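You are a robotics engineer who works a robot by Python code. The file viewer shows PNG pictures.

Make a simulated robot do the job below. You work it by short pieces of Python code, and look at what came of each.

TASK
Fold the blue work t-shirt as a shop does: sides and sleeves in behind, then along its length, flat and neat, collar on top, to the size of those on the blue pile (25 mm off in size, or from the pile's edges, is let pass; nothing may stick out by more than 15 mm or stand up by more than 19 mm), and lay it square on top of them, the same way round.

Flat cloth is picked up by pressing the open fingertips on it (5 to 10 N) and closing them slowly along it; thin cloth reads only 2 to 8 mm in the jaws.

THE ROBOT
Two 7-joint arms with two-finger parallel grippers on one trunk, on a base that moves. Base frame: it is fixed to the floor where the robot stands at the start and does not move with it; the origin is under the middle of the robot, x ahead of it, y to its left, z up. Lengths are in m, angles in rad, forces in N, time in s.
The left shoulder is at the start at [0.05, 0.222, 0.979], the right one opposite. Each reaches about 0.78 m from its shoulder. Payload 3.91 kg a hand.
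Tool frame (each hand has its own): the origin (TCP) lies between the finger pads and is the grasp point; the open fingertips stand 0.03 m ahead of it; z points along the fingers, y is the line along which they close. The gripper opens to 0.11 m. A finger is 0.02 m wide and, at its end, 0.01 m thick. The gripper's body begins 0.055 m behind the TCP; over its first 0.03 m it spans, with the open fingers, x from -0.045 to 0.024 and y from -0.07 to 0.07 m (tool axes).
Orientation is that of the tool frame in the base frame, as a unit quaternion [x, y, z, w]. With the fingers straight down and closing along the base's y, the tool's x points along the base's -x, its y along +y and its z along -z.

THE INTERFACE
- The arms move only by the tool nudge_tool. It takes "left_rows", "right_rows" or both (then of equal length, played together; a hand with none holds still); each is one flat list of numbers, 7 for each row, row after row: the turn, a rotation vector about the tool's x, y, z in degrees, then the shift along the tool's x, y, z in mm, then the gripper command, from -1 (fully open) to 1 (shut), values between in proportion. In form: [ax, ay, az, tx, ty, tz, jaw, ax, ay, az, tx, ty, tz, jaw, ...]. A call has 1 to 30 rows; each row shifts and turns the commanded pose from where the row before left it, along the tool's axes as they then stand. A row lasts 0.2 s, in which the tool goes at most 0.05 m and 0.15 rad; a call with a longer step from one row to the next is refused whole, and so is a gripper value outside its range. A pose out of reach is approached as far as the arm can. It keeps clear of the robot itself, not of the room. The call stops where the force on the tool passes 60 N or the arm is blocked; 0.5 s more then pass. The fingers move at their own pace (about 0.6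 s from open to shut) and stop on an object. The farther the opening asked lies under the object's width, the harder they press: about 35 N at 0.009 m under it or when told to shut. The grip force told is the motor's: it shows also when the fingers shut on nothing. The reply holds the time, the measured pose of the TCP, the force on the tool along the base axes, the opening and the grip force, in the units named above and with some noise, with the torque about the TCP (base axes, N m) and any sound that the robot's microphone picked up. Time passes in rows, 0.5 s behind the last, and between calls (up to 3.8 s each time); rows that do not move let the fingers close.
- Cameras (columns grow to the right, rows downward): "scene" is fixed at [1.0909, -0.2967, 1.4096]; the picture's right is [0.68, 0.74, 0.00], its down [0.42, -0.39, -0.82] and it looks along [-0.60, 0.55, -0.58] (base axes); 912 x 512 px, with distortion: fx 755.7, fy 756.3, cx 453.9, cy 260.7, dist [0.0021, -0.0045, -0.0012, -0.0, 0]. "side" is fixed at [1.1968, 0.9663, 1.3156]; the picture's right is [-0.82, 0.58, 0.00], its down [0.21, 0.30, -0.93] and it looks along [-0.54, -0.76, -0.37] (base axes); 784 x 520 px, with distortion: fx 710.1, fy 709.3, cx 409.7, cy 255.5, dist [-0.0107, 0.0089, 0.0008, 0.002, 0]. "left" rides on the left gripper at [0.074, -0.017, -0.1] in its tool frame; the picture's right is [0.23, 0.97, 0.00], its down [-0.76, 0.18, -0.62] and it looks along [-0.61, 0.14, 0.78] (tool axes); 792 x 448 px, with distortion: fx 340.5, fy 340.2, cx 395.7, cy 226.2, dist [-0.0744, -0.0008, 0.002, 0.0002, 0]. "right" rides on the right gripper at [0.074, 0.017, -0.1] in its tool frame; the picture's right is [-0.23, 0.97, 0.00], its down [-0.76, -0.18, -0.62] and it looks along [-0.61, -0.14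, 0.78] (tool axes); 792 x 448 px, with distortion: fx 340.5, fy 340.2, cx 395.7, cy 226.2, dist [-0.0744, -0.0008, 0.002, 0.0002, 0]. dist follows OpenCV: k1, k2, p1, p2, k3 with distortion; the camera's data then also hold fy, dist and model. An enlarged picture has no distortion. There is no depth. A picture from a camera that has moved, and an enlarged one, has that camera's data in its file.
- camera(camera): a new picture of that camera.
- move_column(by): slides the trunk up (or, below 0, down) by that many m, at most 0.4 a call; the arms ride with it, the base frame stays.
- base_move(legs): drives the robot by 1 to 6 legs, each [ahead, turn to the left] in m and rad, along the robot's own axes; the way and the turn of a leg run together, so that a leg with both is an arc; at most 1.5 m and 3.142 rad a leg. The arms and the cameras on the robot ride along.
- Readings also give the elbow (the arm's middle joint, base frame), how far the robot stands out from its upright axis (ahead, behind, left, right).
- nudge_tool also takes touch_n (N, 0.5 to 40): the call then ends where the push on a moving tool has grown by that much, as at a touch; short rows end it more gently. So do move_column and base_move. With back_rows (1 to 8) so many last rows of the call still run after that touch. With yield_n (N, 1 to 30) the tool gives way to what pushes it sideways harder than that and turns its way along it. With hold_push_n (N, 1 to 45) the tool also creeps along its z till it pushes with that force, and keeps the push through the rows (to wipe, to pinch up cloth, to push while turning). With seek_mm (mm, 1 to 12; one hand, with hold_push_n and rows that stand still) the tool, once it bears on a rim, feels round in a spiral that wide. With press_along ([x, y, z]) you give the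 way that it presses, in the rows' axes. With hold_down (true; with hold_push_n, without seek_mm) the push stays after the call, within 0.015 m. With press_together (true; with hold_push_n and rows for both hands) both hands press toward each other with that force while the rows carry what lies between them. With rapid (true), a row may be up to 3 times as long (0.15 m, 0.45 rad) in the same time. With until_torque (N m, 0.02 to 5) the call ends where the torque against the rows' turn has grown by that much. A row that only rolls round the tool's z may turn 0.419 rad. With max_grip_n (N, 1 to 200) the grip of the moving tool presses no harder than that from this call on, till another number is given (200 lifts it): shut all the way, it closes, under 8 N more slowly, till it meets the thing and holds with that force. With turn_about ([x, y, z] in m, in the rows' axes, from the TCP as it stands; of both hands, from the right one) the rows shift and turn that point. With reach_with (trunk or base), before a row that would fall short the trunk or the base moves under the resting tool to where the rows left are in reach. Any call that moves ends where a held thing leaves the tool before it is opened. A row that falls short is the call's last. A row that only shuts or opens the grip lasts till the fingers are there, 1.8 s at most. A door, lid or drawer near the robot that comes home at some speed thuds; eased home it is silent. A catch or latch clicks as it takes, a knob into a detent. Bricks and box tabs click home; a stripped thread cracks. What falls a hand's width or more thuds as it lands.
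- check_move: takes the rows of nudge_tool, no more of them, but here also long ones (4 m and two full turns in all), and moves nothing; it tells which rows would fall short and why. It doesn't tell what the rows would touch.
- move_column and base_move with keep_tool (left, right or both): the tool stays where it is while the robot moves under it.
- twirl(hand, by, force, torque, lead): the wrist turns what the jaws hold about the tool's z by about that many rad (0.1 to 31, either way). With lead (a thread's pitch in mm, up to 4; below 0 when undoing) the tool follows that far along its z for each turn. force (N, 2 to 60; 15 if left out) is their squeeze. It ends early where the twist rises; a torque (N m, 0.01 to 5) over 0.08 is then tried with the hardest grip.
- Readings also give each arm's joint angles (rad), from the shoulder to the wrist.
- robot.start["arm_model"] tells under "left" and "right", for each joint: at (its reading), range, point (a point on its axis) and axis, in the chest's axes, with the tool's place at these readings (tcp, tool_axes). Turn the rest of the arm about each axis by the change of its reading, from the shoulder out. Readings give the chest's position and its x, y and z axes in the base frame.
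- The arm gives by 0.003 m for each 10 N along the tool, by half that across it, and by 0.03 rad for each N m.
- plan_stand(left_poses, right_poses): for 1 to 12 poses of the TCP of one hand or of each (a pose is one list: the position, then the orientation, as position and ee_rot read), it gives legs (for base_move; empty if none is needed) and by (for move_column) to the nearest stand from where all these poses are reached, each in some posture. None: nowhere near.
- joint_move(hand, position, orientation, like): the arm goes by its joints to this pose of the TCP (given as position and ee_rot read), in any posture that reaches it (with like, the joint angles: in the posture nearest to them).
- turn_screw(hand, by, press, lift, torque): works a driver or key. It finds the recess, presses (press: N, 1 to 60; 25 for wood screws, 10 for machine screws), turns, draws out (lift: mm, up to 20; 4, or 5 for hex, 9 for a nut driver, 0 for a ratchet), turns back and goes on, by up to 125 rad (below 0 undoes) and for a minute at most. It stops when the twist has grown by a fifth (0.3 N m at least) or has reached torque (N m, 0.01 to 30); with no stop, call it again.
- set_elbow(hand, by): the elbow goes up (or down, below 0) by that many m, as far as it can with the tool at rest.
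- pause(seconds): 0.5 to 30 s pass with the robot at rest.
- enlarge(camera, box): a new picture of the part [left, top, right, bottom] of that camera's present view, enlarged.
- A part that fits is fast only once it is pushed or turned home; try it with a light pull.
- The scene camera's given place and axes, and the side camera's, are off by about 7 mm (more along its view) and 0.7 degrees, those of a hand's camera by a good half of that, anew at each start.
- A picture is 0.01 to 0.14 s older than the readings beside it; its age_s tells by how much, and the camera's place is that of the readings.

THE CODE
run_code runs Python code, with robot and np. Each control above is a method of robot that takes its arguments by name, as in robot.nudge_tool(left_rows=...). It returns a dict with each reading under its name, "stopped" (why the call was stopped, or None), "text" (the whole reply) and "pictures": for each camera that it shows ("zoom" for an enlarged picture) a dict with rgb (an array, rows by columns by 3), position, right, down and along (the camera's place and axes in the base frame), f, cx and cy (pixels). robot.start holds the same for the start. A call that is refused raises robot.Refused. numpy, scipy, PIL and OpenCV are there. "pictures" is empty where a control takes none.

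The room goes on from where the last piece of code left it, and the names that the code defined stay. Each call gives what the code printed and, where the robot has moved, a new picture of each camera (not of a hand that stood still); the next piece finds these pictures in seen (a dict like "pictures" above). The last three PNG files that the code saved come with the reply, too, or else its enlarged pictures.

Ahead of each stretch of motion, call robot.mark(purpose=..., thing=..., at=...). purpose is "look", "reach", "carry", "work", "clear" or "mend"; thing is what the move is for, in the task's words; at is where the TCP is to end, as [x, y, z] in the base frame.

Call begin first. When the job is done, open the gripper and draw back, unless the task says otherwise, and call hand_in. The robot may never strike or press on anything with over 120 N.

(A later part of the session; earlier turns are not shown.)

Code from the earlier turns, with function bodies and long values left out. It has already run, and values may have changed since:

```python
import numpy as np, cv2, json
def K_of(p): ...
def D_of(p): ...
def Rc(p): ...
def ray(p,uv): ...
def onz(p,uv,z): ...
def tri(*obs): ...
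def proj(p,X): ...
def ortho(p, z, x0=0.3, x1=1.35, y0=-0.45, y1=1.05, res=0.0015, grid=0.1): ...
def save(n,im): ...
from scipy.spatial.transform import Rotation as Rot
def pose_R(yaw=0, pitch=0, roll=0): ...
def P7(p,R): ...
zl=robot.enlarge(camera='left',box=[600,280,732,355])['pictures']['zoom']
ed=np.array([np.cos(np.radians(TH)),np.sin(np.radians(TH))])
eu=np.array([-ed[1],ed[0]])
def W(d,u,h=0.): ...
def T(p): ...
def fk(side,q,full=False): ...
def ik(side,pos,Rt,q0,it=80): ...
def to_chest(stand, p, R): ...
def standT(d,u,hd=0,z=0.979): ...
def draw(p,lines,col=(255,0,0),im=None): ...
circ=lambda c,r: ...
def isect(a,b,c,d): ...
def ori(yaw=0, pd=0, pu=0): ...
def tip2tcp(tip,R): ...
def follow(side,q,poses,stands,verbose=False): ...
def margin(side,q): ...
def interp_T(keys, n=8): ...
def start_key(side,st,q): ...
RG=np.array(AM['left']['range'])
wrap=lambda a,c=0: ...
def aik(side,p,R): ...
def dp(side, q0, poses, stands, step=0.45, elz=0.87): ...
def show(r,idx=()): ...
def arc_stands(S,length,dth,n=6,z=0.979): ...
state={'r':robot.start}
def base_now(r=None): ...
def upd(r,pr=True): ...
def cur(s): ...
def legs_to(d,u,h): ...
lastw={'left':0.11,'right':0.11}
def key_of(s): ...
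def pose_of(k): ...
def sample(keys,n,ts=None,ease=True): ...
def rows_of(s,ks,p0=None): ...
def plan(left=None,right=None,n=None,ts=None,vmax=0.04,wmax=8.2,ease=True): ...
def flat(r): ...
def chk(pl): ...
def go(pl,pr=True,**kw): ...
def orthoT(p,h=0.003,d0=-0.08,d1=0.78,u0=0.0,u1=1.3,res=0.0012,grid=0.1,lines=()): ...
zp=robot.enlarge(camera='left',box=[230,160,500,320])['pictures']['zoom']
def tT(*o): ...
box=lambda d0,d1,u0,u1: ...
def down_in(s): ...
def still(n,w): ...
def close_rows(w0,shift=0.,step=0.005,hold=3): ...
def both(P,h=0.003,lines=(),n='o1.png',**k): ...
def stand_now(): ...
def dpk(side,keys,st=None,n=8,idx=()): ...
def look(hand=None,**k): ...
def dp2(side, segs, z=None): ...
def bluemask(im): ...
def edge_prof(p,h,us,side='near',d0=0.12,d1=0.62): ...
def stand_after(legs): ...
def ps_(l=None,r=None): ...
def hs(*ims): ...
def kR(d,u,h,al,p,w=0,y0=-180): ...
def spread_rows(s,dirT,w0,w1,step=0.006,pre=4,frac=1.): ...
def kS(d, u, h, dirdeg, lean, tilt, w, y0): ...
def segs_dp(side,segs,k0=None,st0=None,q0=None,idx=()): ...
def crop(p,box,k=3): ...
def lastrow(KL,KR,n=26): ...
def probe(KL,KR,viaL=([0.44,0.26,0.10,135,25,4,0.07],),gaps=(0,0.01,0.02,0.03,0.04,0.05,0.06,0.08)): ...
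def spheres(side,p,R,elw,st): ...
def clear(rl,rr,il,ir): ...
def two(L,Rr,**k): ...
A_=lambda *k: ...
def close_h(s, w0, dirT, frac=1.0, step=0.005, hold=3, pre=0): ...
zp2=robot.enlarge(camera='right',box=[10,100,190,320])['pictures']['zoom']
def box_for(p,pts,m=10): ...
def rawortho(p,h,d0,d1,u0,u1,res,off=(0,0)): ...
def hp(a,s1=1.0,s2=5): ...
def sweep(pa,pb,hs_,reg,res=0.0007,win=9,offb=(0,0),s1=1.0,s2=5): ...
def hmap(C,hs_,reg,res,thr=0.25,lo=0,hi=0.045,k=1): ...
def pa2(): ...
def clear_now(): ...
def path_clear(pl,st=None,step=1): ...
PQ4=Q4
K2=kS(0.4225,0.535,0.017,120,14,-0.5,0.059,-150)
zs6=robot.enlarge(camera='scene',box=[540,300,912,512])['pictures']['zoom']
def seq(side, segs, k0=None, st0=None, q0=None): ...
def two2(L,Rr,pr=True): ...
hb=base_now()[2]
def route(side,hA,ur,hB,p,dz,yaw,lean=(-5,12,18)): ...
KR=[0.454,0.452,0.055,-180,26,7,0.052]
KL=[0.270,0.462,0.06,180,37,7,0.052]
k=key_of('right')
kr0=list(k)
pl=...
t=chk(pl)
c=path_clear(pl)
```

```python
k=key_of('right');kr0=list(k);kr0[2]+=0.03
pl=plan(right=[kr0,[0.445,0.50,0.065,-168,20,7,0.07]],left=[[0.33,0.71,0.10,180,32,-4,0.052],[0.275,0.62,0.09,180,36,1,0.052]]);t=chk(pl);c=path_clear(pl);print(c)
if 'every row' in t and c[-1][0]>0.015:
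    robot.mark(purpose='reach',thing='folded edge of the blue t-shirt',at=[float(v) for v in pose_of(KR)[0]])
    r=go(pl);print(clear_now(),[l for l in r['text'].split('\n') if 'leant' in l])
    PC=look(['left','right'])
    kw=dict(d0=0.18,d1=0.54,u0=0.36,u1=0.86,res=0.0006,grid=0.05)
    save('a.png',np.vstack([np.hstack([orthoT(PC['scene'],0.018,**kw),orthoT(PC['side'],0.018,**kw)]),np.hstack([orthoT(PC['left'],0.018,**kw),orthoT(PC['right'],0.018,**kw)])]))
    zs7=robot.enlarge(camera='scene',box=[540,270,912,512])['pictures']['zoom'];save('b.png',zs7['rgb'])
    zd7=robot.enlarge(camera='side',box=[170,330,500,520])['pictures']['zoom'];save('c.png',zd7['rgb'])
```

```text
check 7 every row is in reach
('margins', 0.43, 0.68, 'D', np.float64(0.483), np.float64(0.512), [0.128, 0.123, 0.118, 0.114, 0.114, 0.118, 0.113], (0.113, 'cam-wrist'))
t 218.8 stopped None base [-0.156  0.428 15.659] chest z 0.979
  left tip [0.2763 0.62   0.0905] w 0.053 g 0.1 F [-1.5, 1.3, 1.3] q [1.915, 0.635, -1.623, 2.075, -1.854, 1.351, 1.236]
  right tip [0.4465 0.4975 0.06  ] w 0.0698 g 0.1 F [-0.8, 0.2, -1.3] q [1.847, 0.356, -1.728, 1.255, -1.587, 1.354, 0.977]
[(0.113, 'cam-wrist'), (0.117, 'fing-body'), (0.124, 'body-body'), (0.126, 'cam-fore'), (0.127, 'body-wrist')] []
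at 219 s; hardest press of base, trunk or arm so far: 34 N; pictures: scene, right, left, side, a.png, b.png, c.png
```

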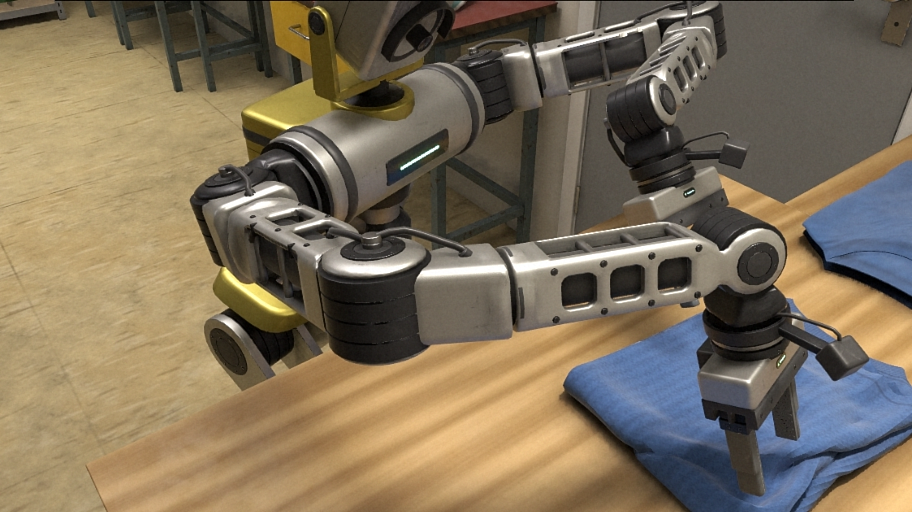

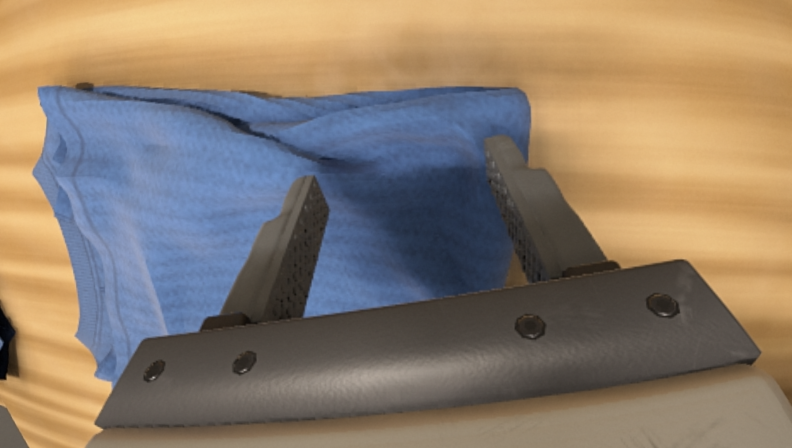

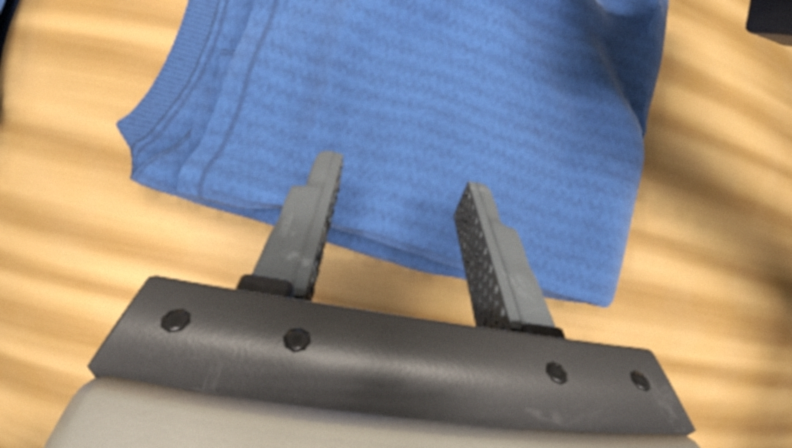

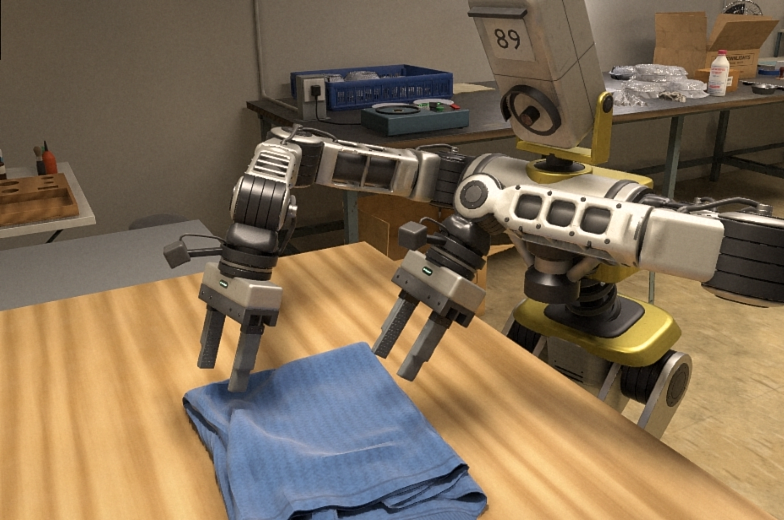

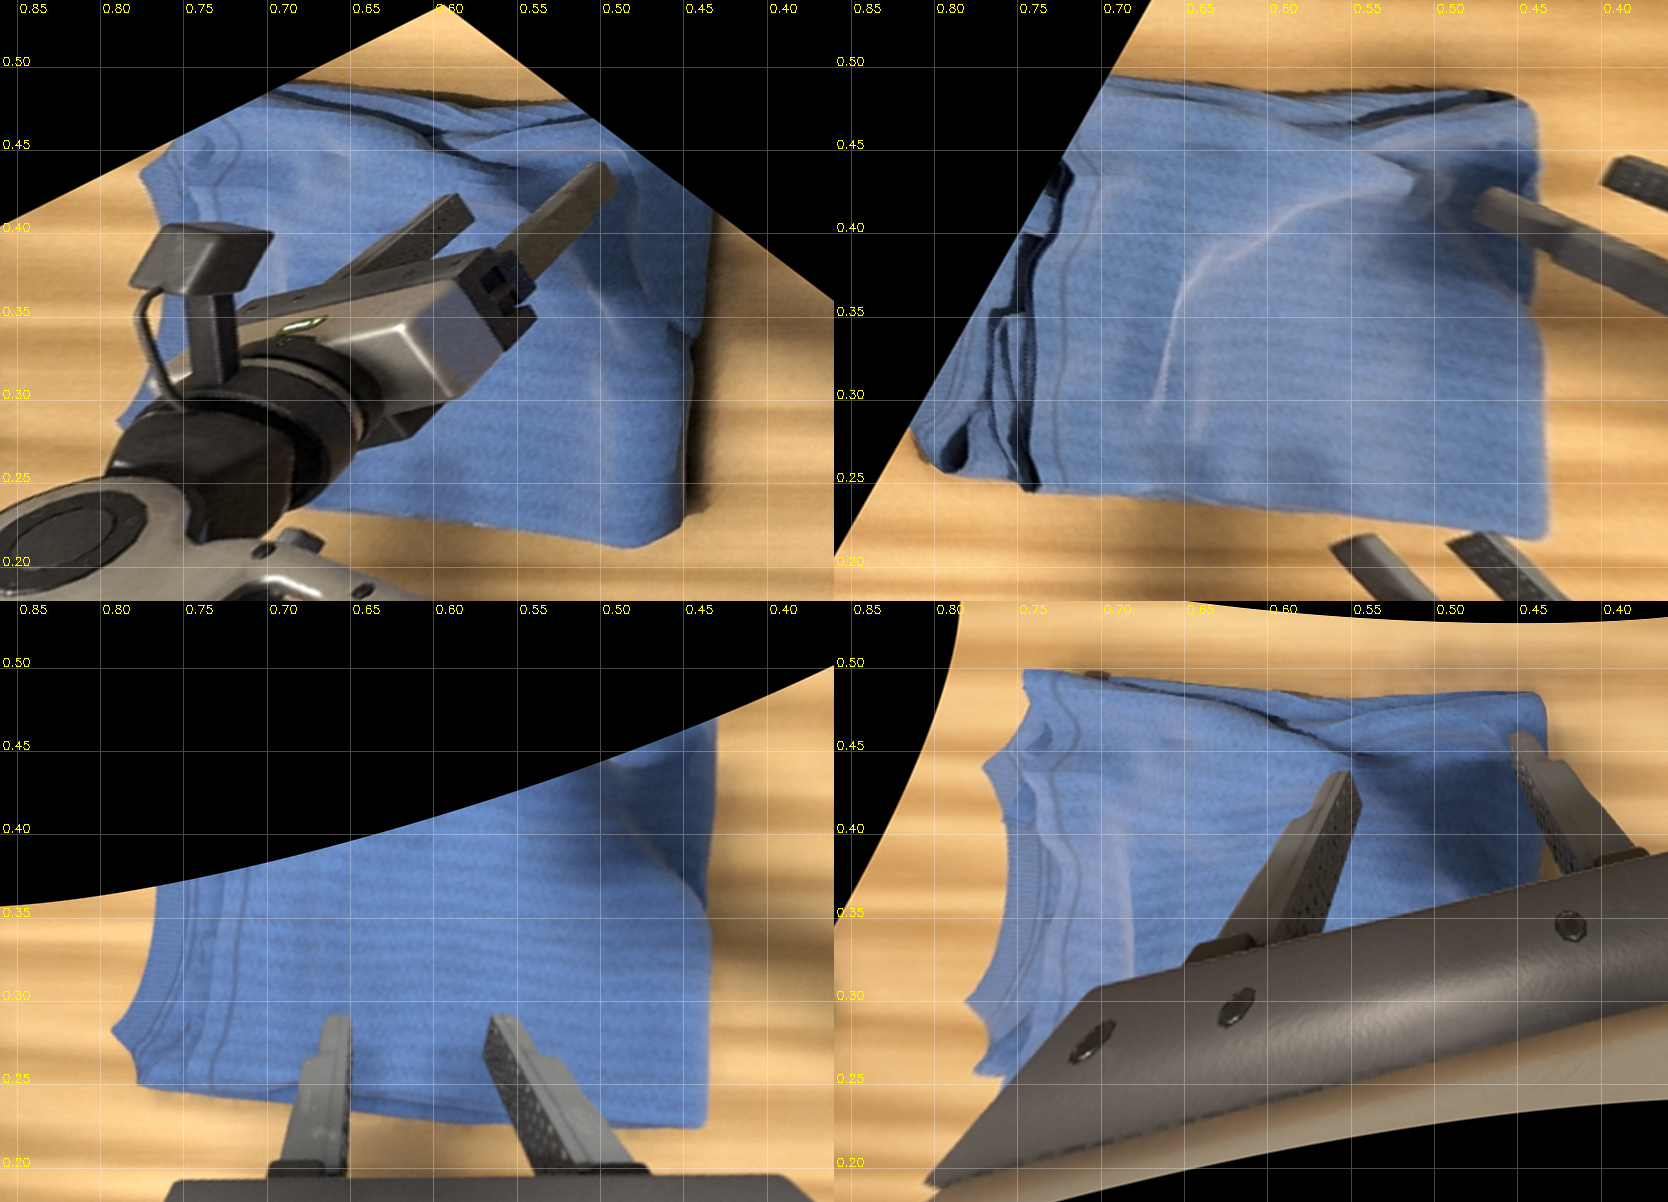

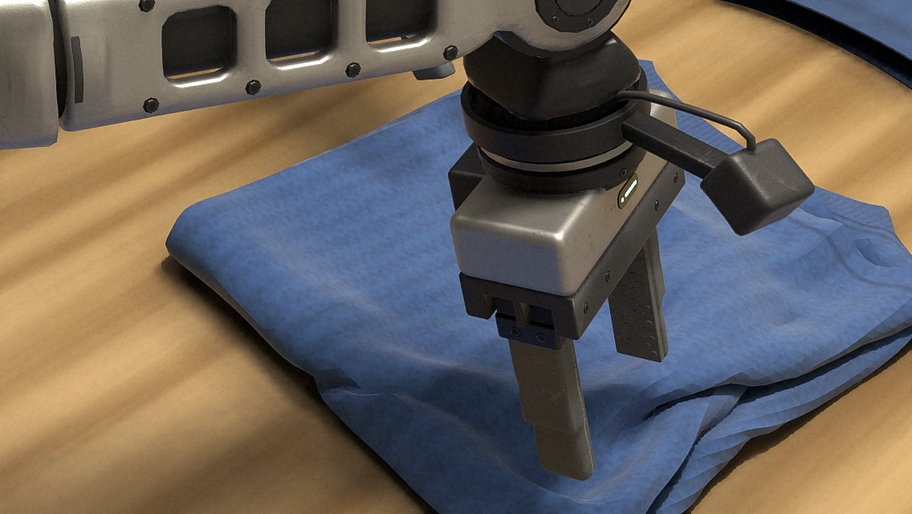

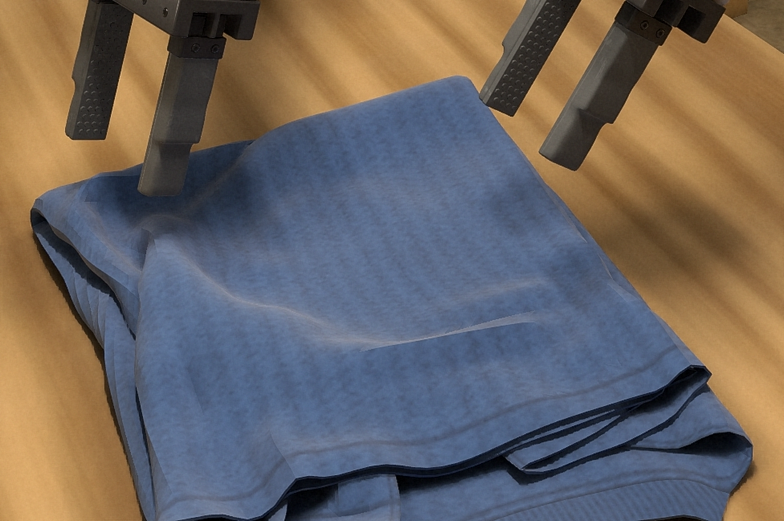

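```python
cands=[]
for n,v in list(globals().items()):
    if isinstance(v,dict):
        items=[(n,v)] if 'rgb' in v else [(n+'.'+k,x) for k,x in v.items() if isinstance(x,dict) and 'rgb' in x]
        for nm,p in items:
            try:
                uv=proj(p,np.array([W(0.21,1.235,0.03),W(0.47,1.235,0.03)]));H_,W_=p['rgb'].shape[:2]
                ins=[(0<a<W_ and 0<b<H_) for a,b in uv]
                if any(ins):
                    vis=[bool(bluemask(p['rgb'][int(b),int(a)][None].astype(int))[0]) if 0<a<W_ and 0<b<H_ else False for a,b in proj(p,np.array([W(0.23,1.21,0.035),W(0.45,1.21,0.035)]))]
                    if any(vis): cands.append((nm,p));print(nm,T(p['position']).round(3),round(p['f']),vis)
            except Exception as e: pass
```

```text
P0.left [-0.109  0.499  0.395] 340 [True, False]
lf [-0.109  0.499  0.395] 340 [True, False]
zl [-0.109  0.499  0.395] 1643 [True, False]
P1.left [-0.05   0.72   0.395] 340 [True, False]
P2.left [0.036 0.626 0.364] 340 [False, True]
zp [0.036 0.626 0.364] 930 [False, True]
l0 [-0.109  0.499  0.395] 340 [True, False]
Q2.right [0.253 0.414 0.342] 340 [True, True]
zp2 [0.253 0.414 0.342] 590 [True, True]
PQ4.right [0.267 0.694 0.212] 340 [True, False]
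at 219 s; hardest press of base, trunk or arm so far: 34 N; pictures: none, as the robot has not moved
```

```python
kw=dict(d0=0.16,d1=0.52,u0=0.86,u1=1.30,res=0.0009,grid=0.02)
rows=[]
for h in(0.025,0.038):
    rows.append(np.hstack([orthoT(p,h,**kw) for p in(zl,zp,zp2,PQ4['right'])]))
save('a.png',np.vstack(rows));save('b.png',np.hstack([zl['rgb'],zp['rgb']]))
```

```text
at 219 s; hardest press of base, trunk or arm so far: 34 N; pictures: a.png, b.png
```

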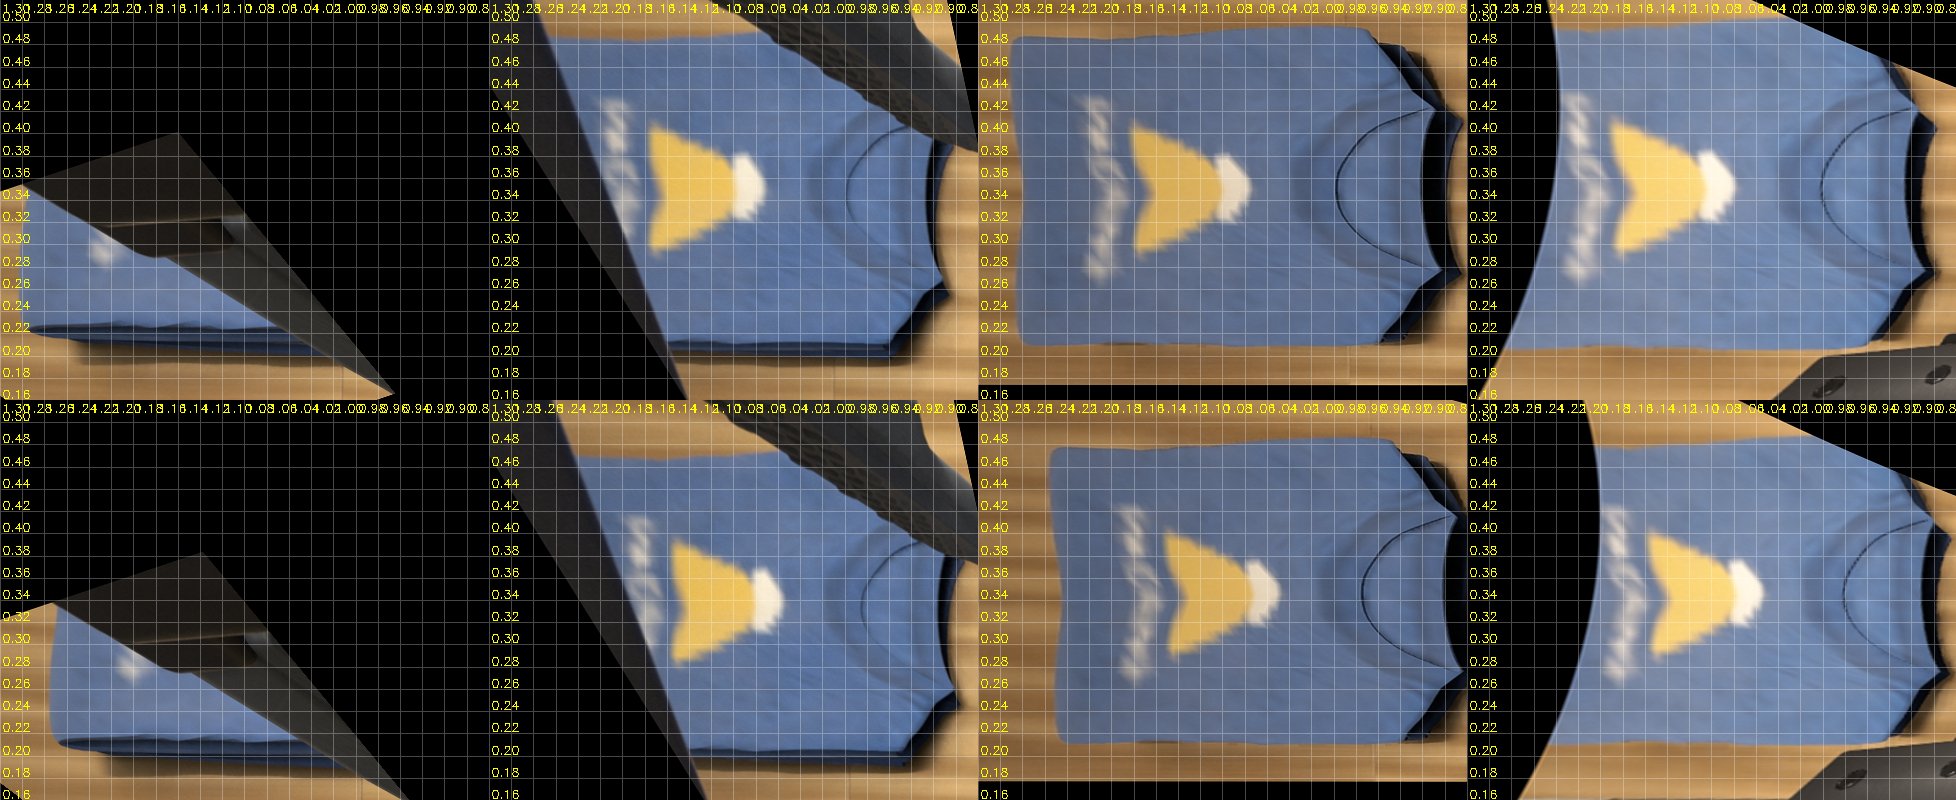

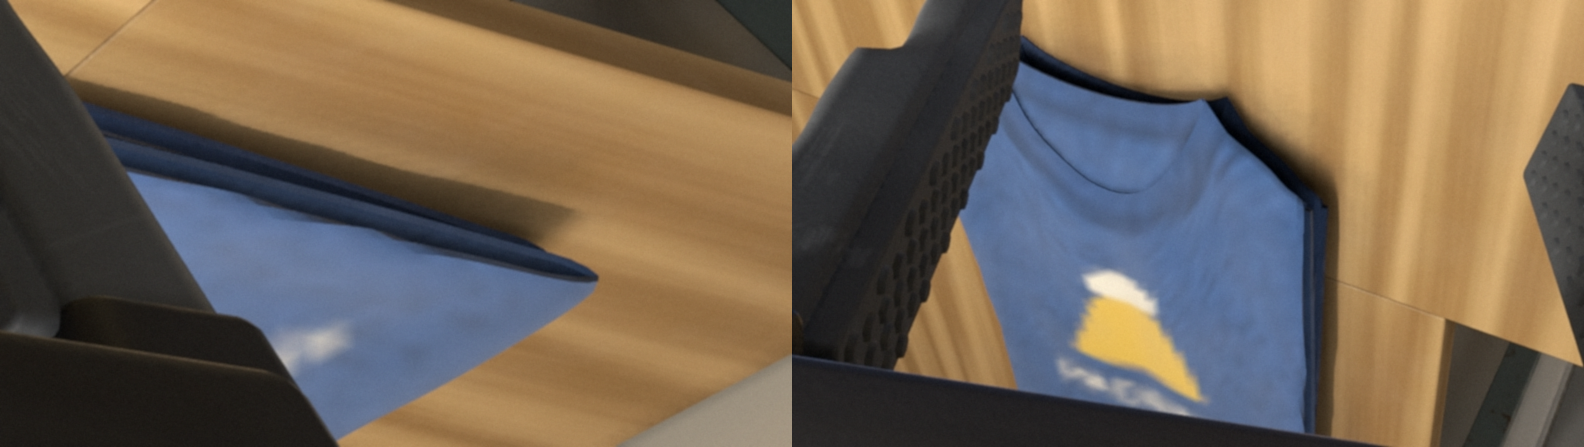

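```python
KR=[0.454,0.457,0.046,-180,26,5.5,0.07];KL=[0.270,0.466,0.048,180,37,5.5,0.07]
pl=plan(right=[[0.452,0.47,0.056,-177,24.5,6,0.07],KR],left=[[0.271,0.52,0.075,180,37,4,0.065],KL]);t=chk(pl);c=path_clear(pl);print(c)
if 'every row' in t and c[-1][0]>0.015:
    robot.mark(purpose='reach',thing='folded edge of the blue t-shirt',at=[float(v) for v in pose_of(KR)[0]])
    r=go(pl);print(clear_now(),[l for l in r['text'].split('\n') if 'leant' in l])
    PD=look(['left','right'])
    kw=dict(d0=0.19,d1=0.52,u0=0.39,u1=0.6,res=0.0005,grid=0.02)
    save('a.png',np.hstack([orthoT(PD[c_],0.013,**kw) for c_ in('left','right','scene','side')]))
```

```text
check 6 every row is in reach
('margins', 0.46, 0.71, 'D', np.float64(0.373), np.float64(0.487), [0.095, 0.072, 0.053, 0.041, 0.035, 0.034], (0.034, 'cam-wrist'))
t 220.4 stopped None base [-0.156  0.428 15.659] chest z 0.9776
  left tip [0.2695 0.4662 0.0477] w 0.0679 g 0.1 F [-0.9, 0.2, 0.1] q [1.89, 0.066, -1.679, 1.895, -1.946, 1.482, 1.602]
  right tip [0.4544 0.4572 0.0457] w 0.0698 g 0.0 F [-1.3, -0.2, -1.3] q [1.848, 0.497, -1.772, 1.445, -1.716, 1.29, 1.251]
[(0.036, 'cam-wrist'), (0.049, 'cam-fore'), (0.056, 'cam-flange'), (0.095, 'cam-body'), (0.095, 'flange-wrist')] []
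at 220 s; hardest press of base, trunk or arm so far: 34 N; pictures: scene, right, left, side, a.png
```

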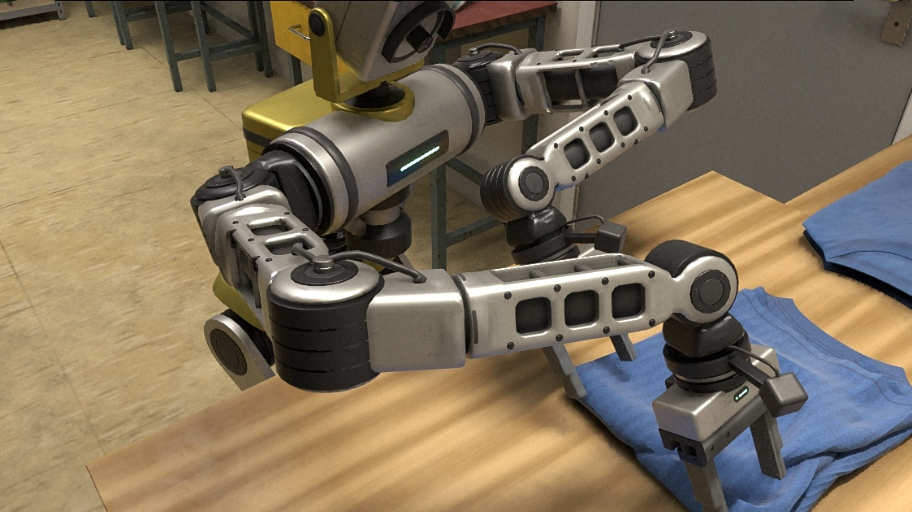

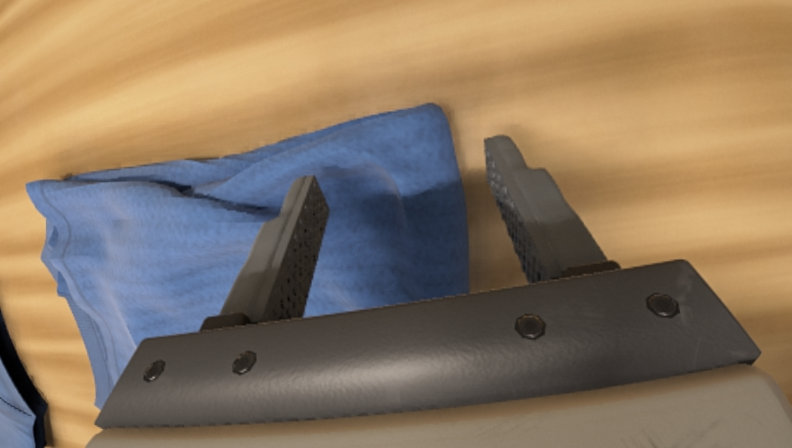

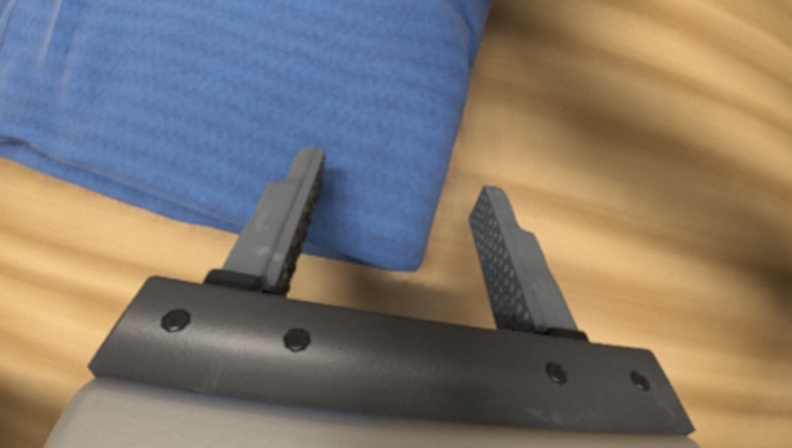

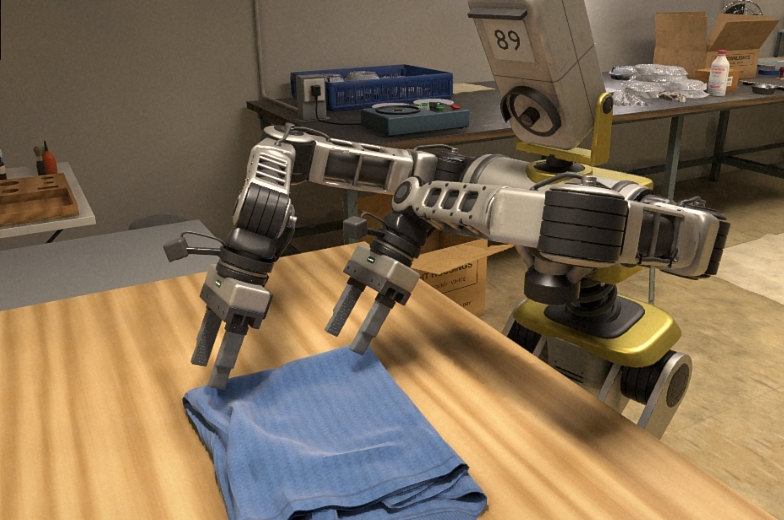

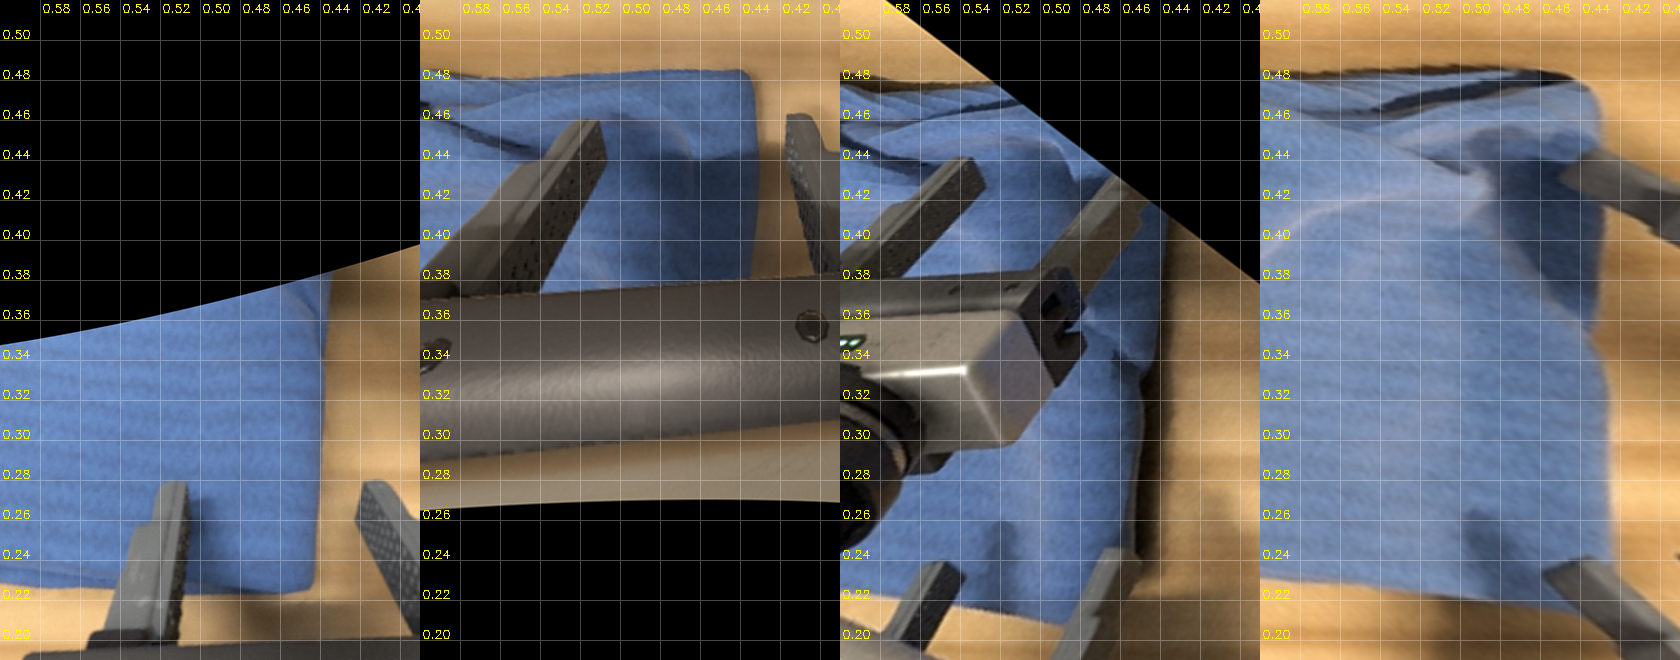

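```python
KR=[0.453,0.456,0.0125,-180,26,5.5,0.07];KL=[0.269,0.466,0.0145,180,37,5.5,0.07]
pl=plan(right=[KR],left=[KL],n=4);t=chk(pl);r=go(pl)
robot.mark(purpose='work',thing='pinch the folded edge of the blue t-shirt',at=[float(v) for v in pose_of([0.453,0.49,0.011,-180,26,5.5])[0]])
r=upd(robot.nudge_tool(left_rows=still(4,0.07),right_rows=still(4,0.07),hold_push_n=8,press_along=pa2()))
zd8=robot.enlarge(camera='side',box=[170,320,410,440])['pictures']['zoom'];save('c.png',zd8['rgb'])
```

```text
check 4 every row is in reach
t 221.6 stopped None base [-0.156  0.428 15.659] chest z 0.9776
  left tip [0.2692 0.4657 0.015 ] w 0.0679 g 0.1 F [-1.9, 0.1, 2.6] q [1.848, 0.045, -1.751, 1.904, -2.009, 1.447, 1.662]
  right tip [0.4533 0.4559 0.0128] w 0.0698 g 0.0 F [-1.5, -1.7, 0.0] q [1.796, 0.508, -1.798, 1.475, -1.77, 1.239, 1.292]
t 222.9 stopped None base [-0.156  0.428 15.659] chest z 0.9776
  left tip [0.2688 0.4659 0.011 ] w 0.0679 g 0.5 F [-1.7, 1.3, 4.7] q [1.84, 0.042, -1.759, 1.904, -2.021, 1.445, 1.667]
  right tip [0.4528 0.456  0.0076] w 0.0698 g 0.0 F [-2.5, -1.9, 8.8] q [1.785, 0.513, -1.801, 1.485, -1.789, 1.223, 1.306]
at 223 s; hardest press of base, trunk or arm so far: 34 N; pictures: scene, right, left, side, c.png
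```

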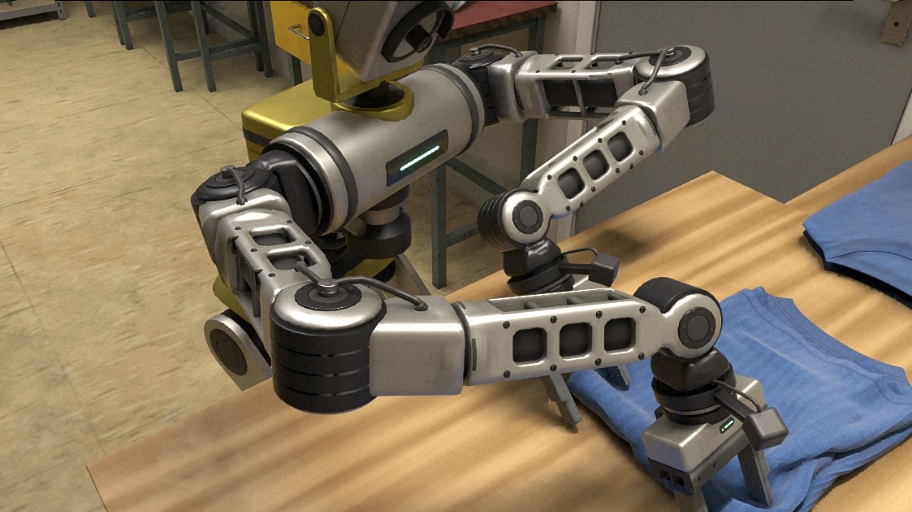

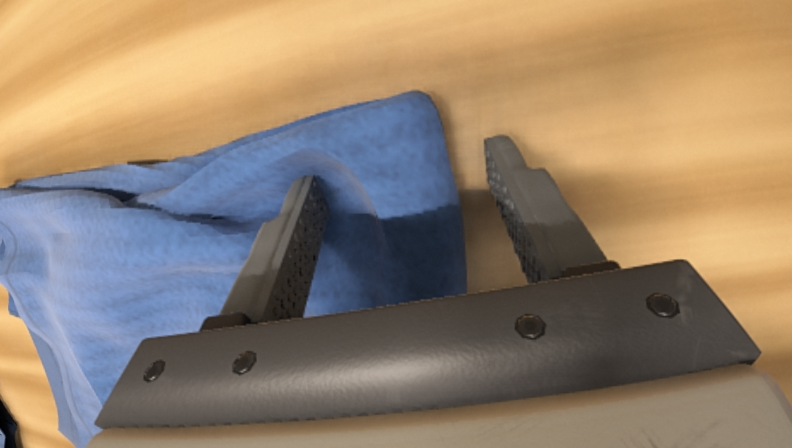

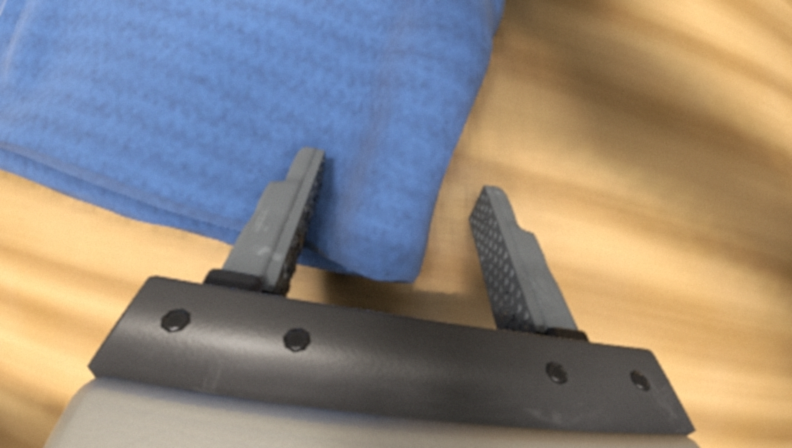

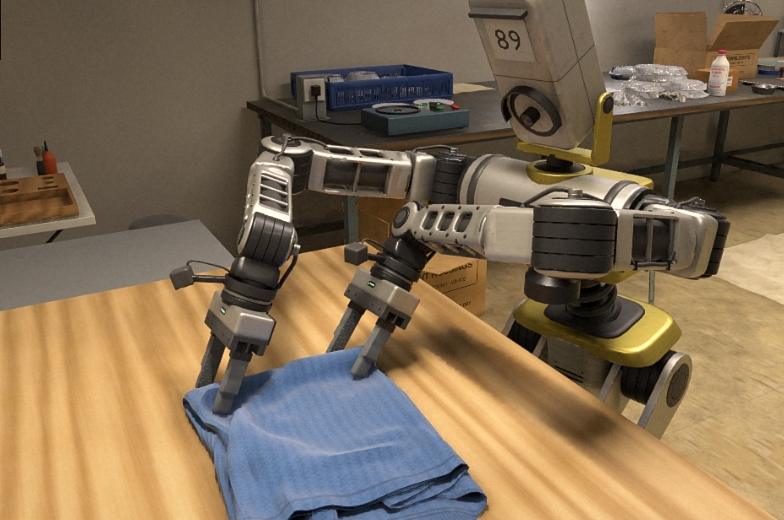

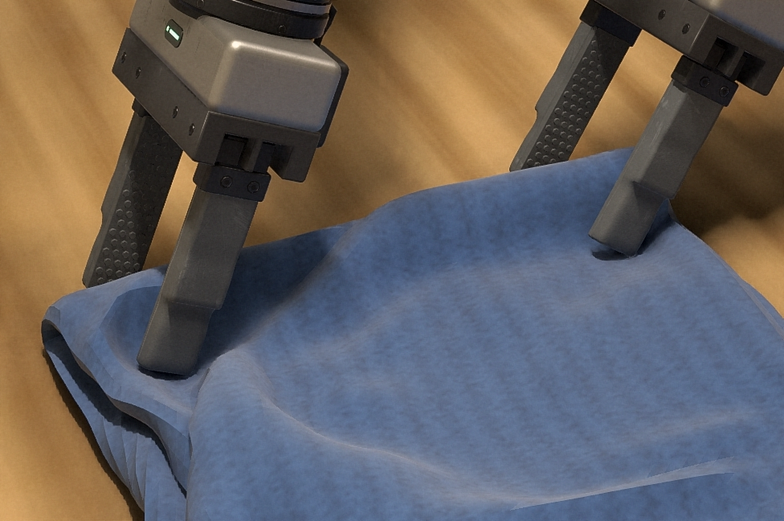

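```python
def close_t(s,w0,w1,dirT,frac=1.,step=0.0045,hold=4,pre=3):
    R=cur(s)[1];v=R.T@np.r_[dirT[0]*ed+dirT[1]*eu,0];rows=[[0,0,0,0,0,0,1-w0/0.055]]*pre;prev=w0
    for w in np.linspace(w0,w1,int(round((w0-w1)/step))+1)[1:]:
        rows.append([0,0,0,*(v*frac*1000*(prev-w)/2),1-w/0.055]);prev=w
    return flat(rows+[[0,0,0,0,0,0,1]]*hold)
r=upd(robot.nudge_tool(left_rows=close_t('left',0.07,0.016,(0,1),1.25),right_rows=close_t('right',0.07,0.016,(0,1),1.25),hold_push_n=8,press_along=pa2()))
lastw['left']=lastw['right']=0;print([l for l in r['text'].split('\n') if 'leant' in l])
zd8=robot.enlarge(camera='side',box=[170,320,410,440])['pictures']['zoom'];save('c.png',zd8['rgb'])
zs8=robot.enlarge(camera='scene',box=[560,330,840,512])['pictures']['zoom'];save('b.png',zs8['rgb'])
```

```text
t 227.1 stopped None base [-0.156  0.428 15.659] chest z 0.9775
  left tip [0.2684 0.4987 0.0138] w 0.009 g 35.2 F [-3.3, 0.0, 8.3] q [1.847, 0.159, -1.768, 1.983, -2.037, 1.424, 1.63]
  right tip [0.4522 0.4878 0.0103] w 0.0084 g 25.6 F [-2.7, -5.0, 8.7] q [1.775, 0.408, -1.787, 1.4, -1.787, 1.244, 1.332]
[]
at 227 s; hardest press of base, trunk or arm so far: 34 N; pictures: scene, right, left, side, c.png, b.png
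```

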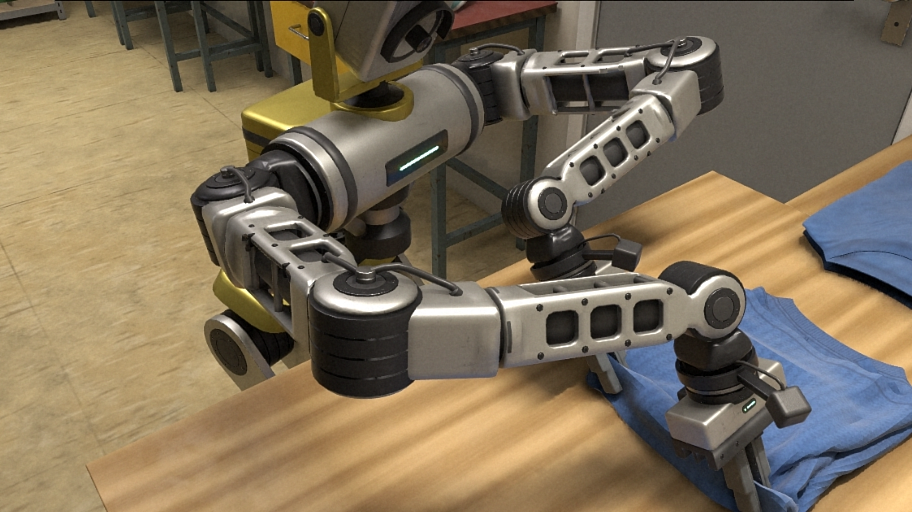

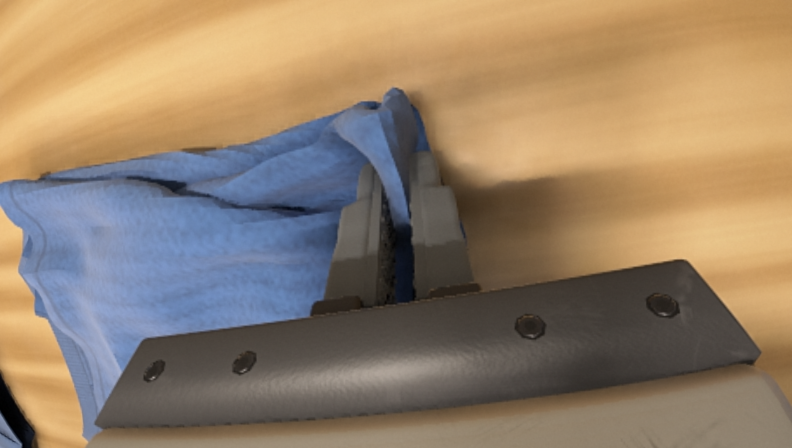

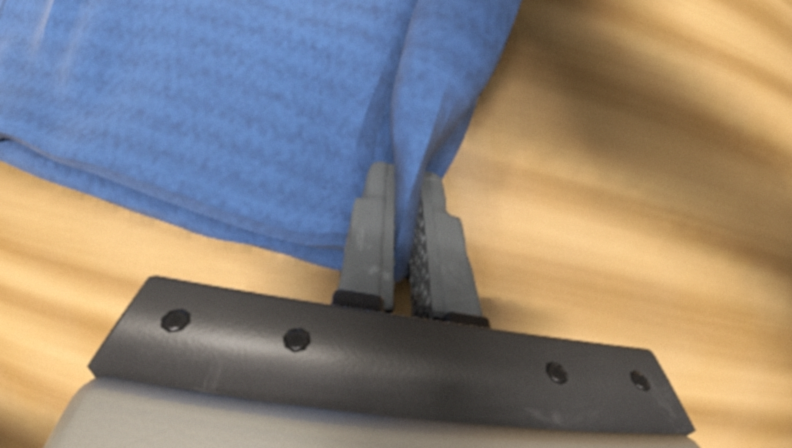

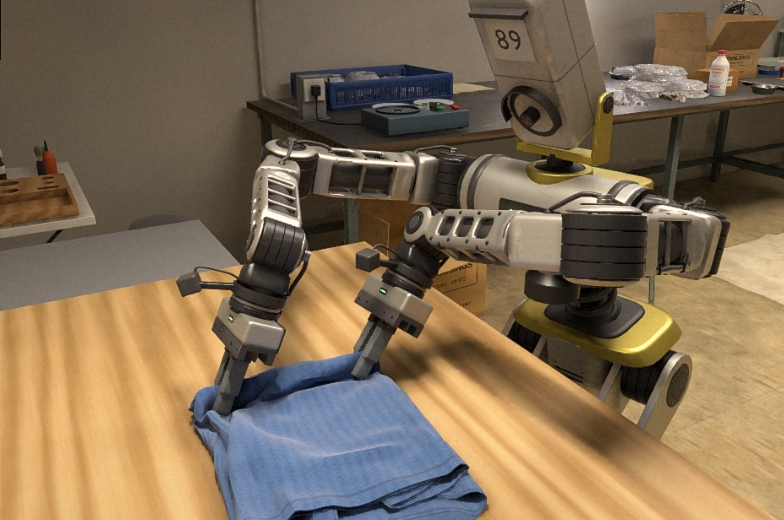

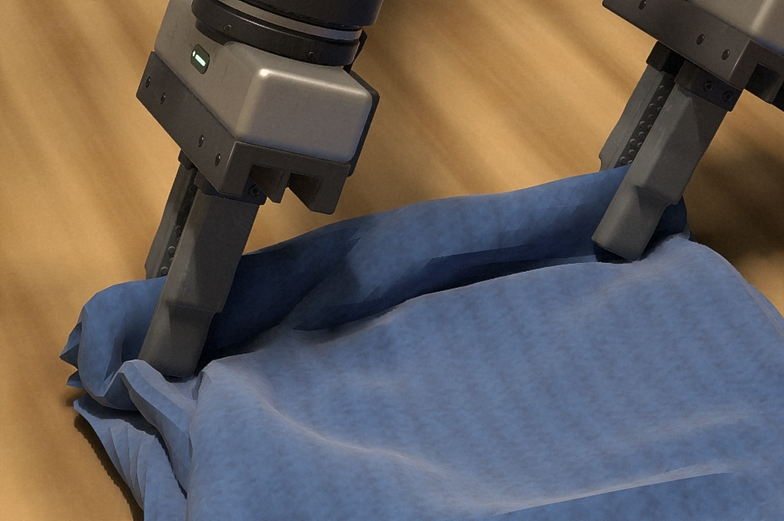

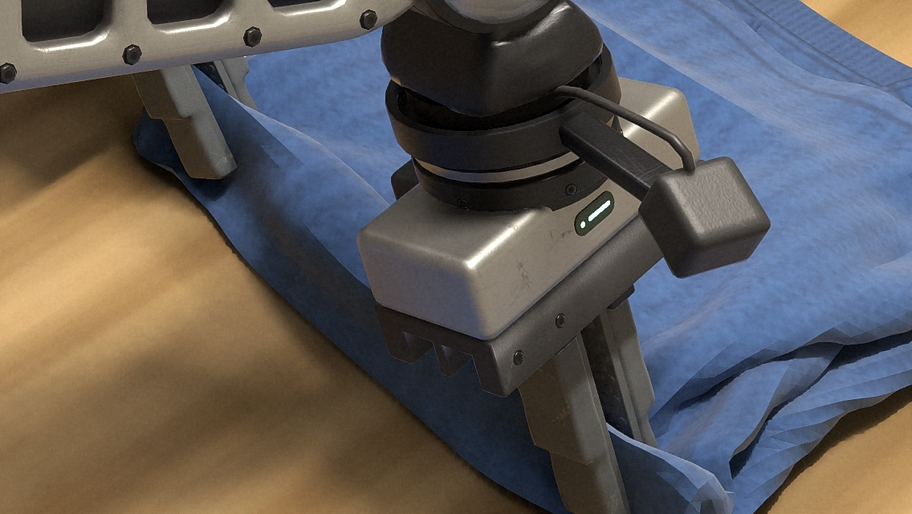

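```python
z1=robot.enlarge(camera='side',box=[175,385,265,455])['pictures']['zoom']
z2_=robot.enlarge(camera='right',box=[300,70,480,240])['pictures']['zoom']
z3_=robot.enlarge(camera='scene',box=[575,340,675,430])['pictures']['zoom']
z4_=robot.enlarge(camera='left',box=[300,130,500,320])['pictures']['zoom']
z5_=robot.enlarge(camera='scene',box=[720,440,850,512])['pictures']['zoom']
def bright(im,g=0.6): return (255*(im/255.)**g).astype(np.uint8)
save('a.png',hs(bright(z1['rgb']),bright(z2_['rgb'])));save('b.png',hs(bright(z3_['rgb']),bright(z4_['rgb'],0.9)));save('c.png',bright(z5_['rgb']))
```

```text
at 227 s; hardest press of base, trunk or arm so far: 34 N; pictures: a.png, b.png, c.png
```

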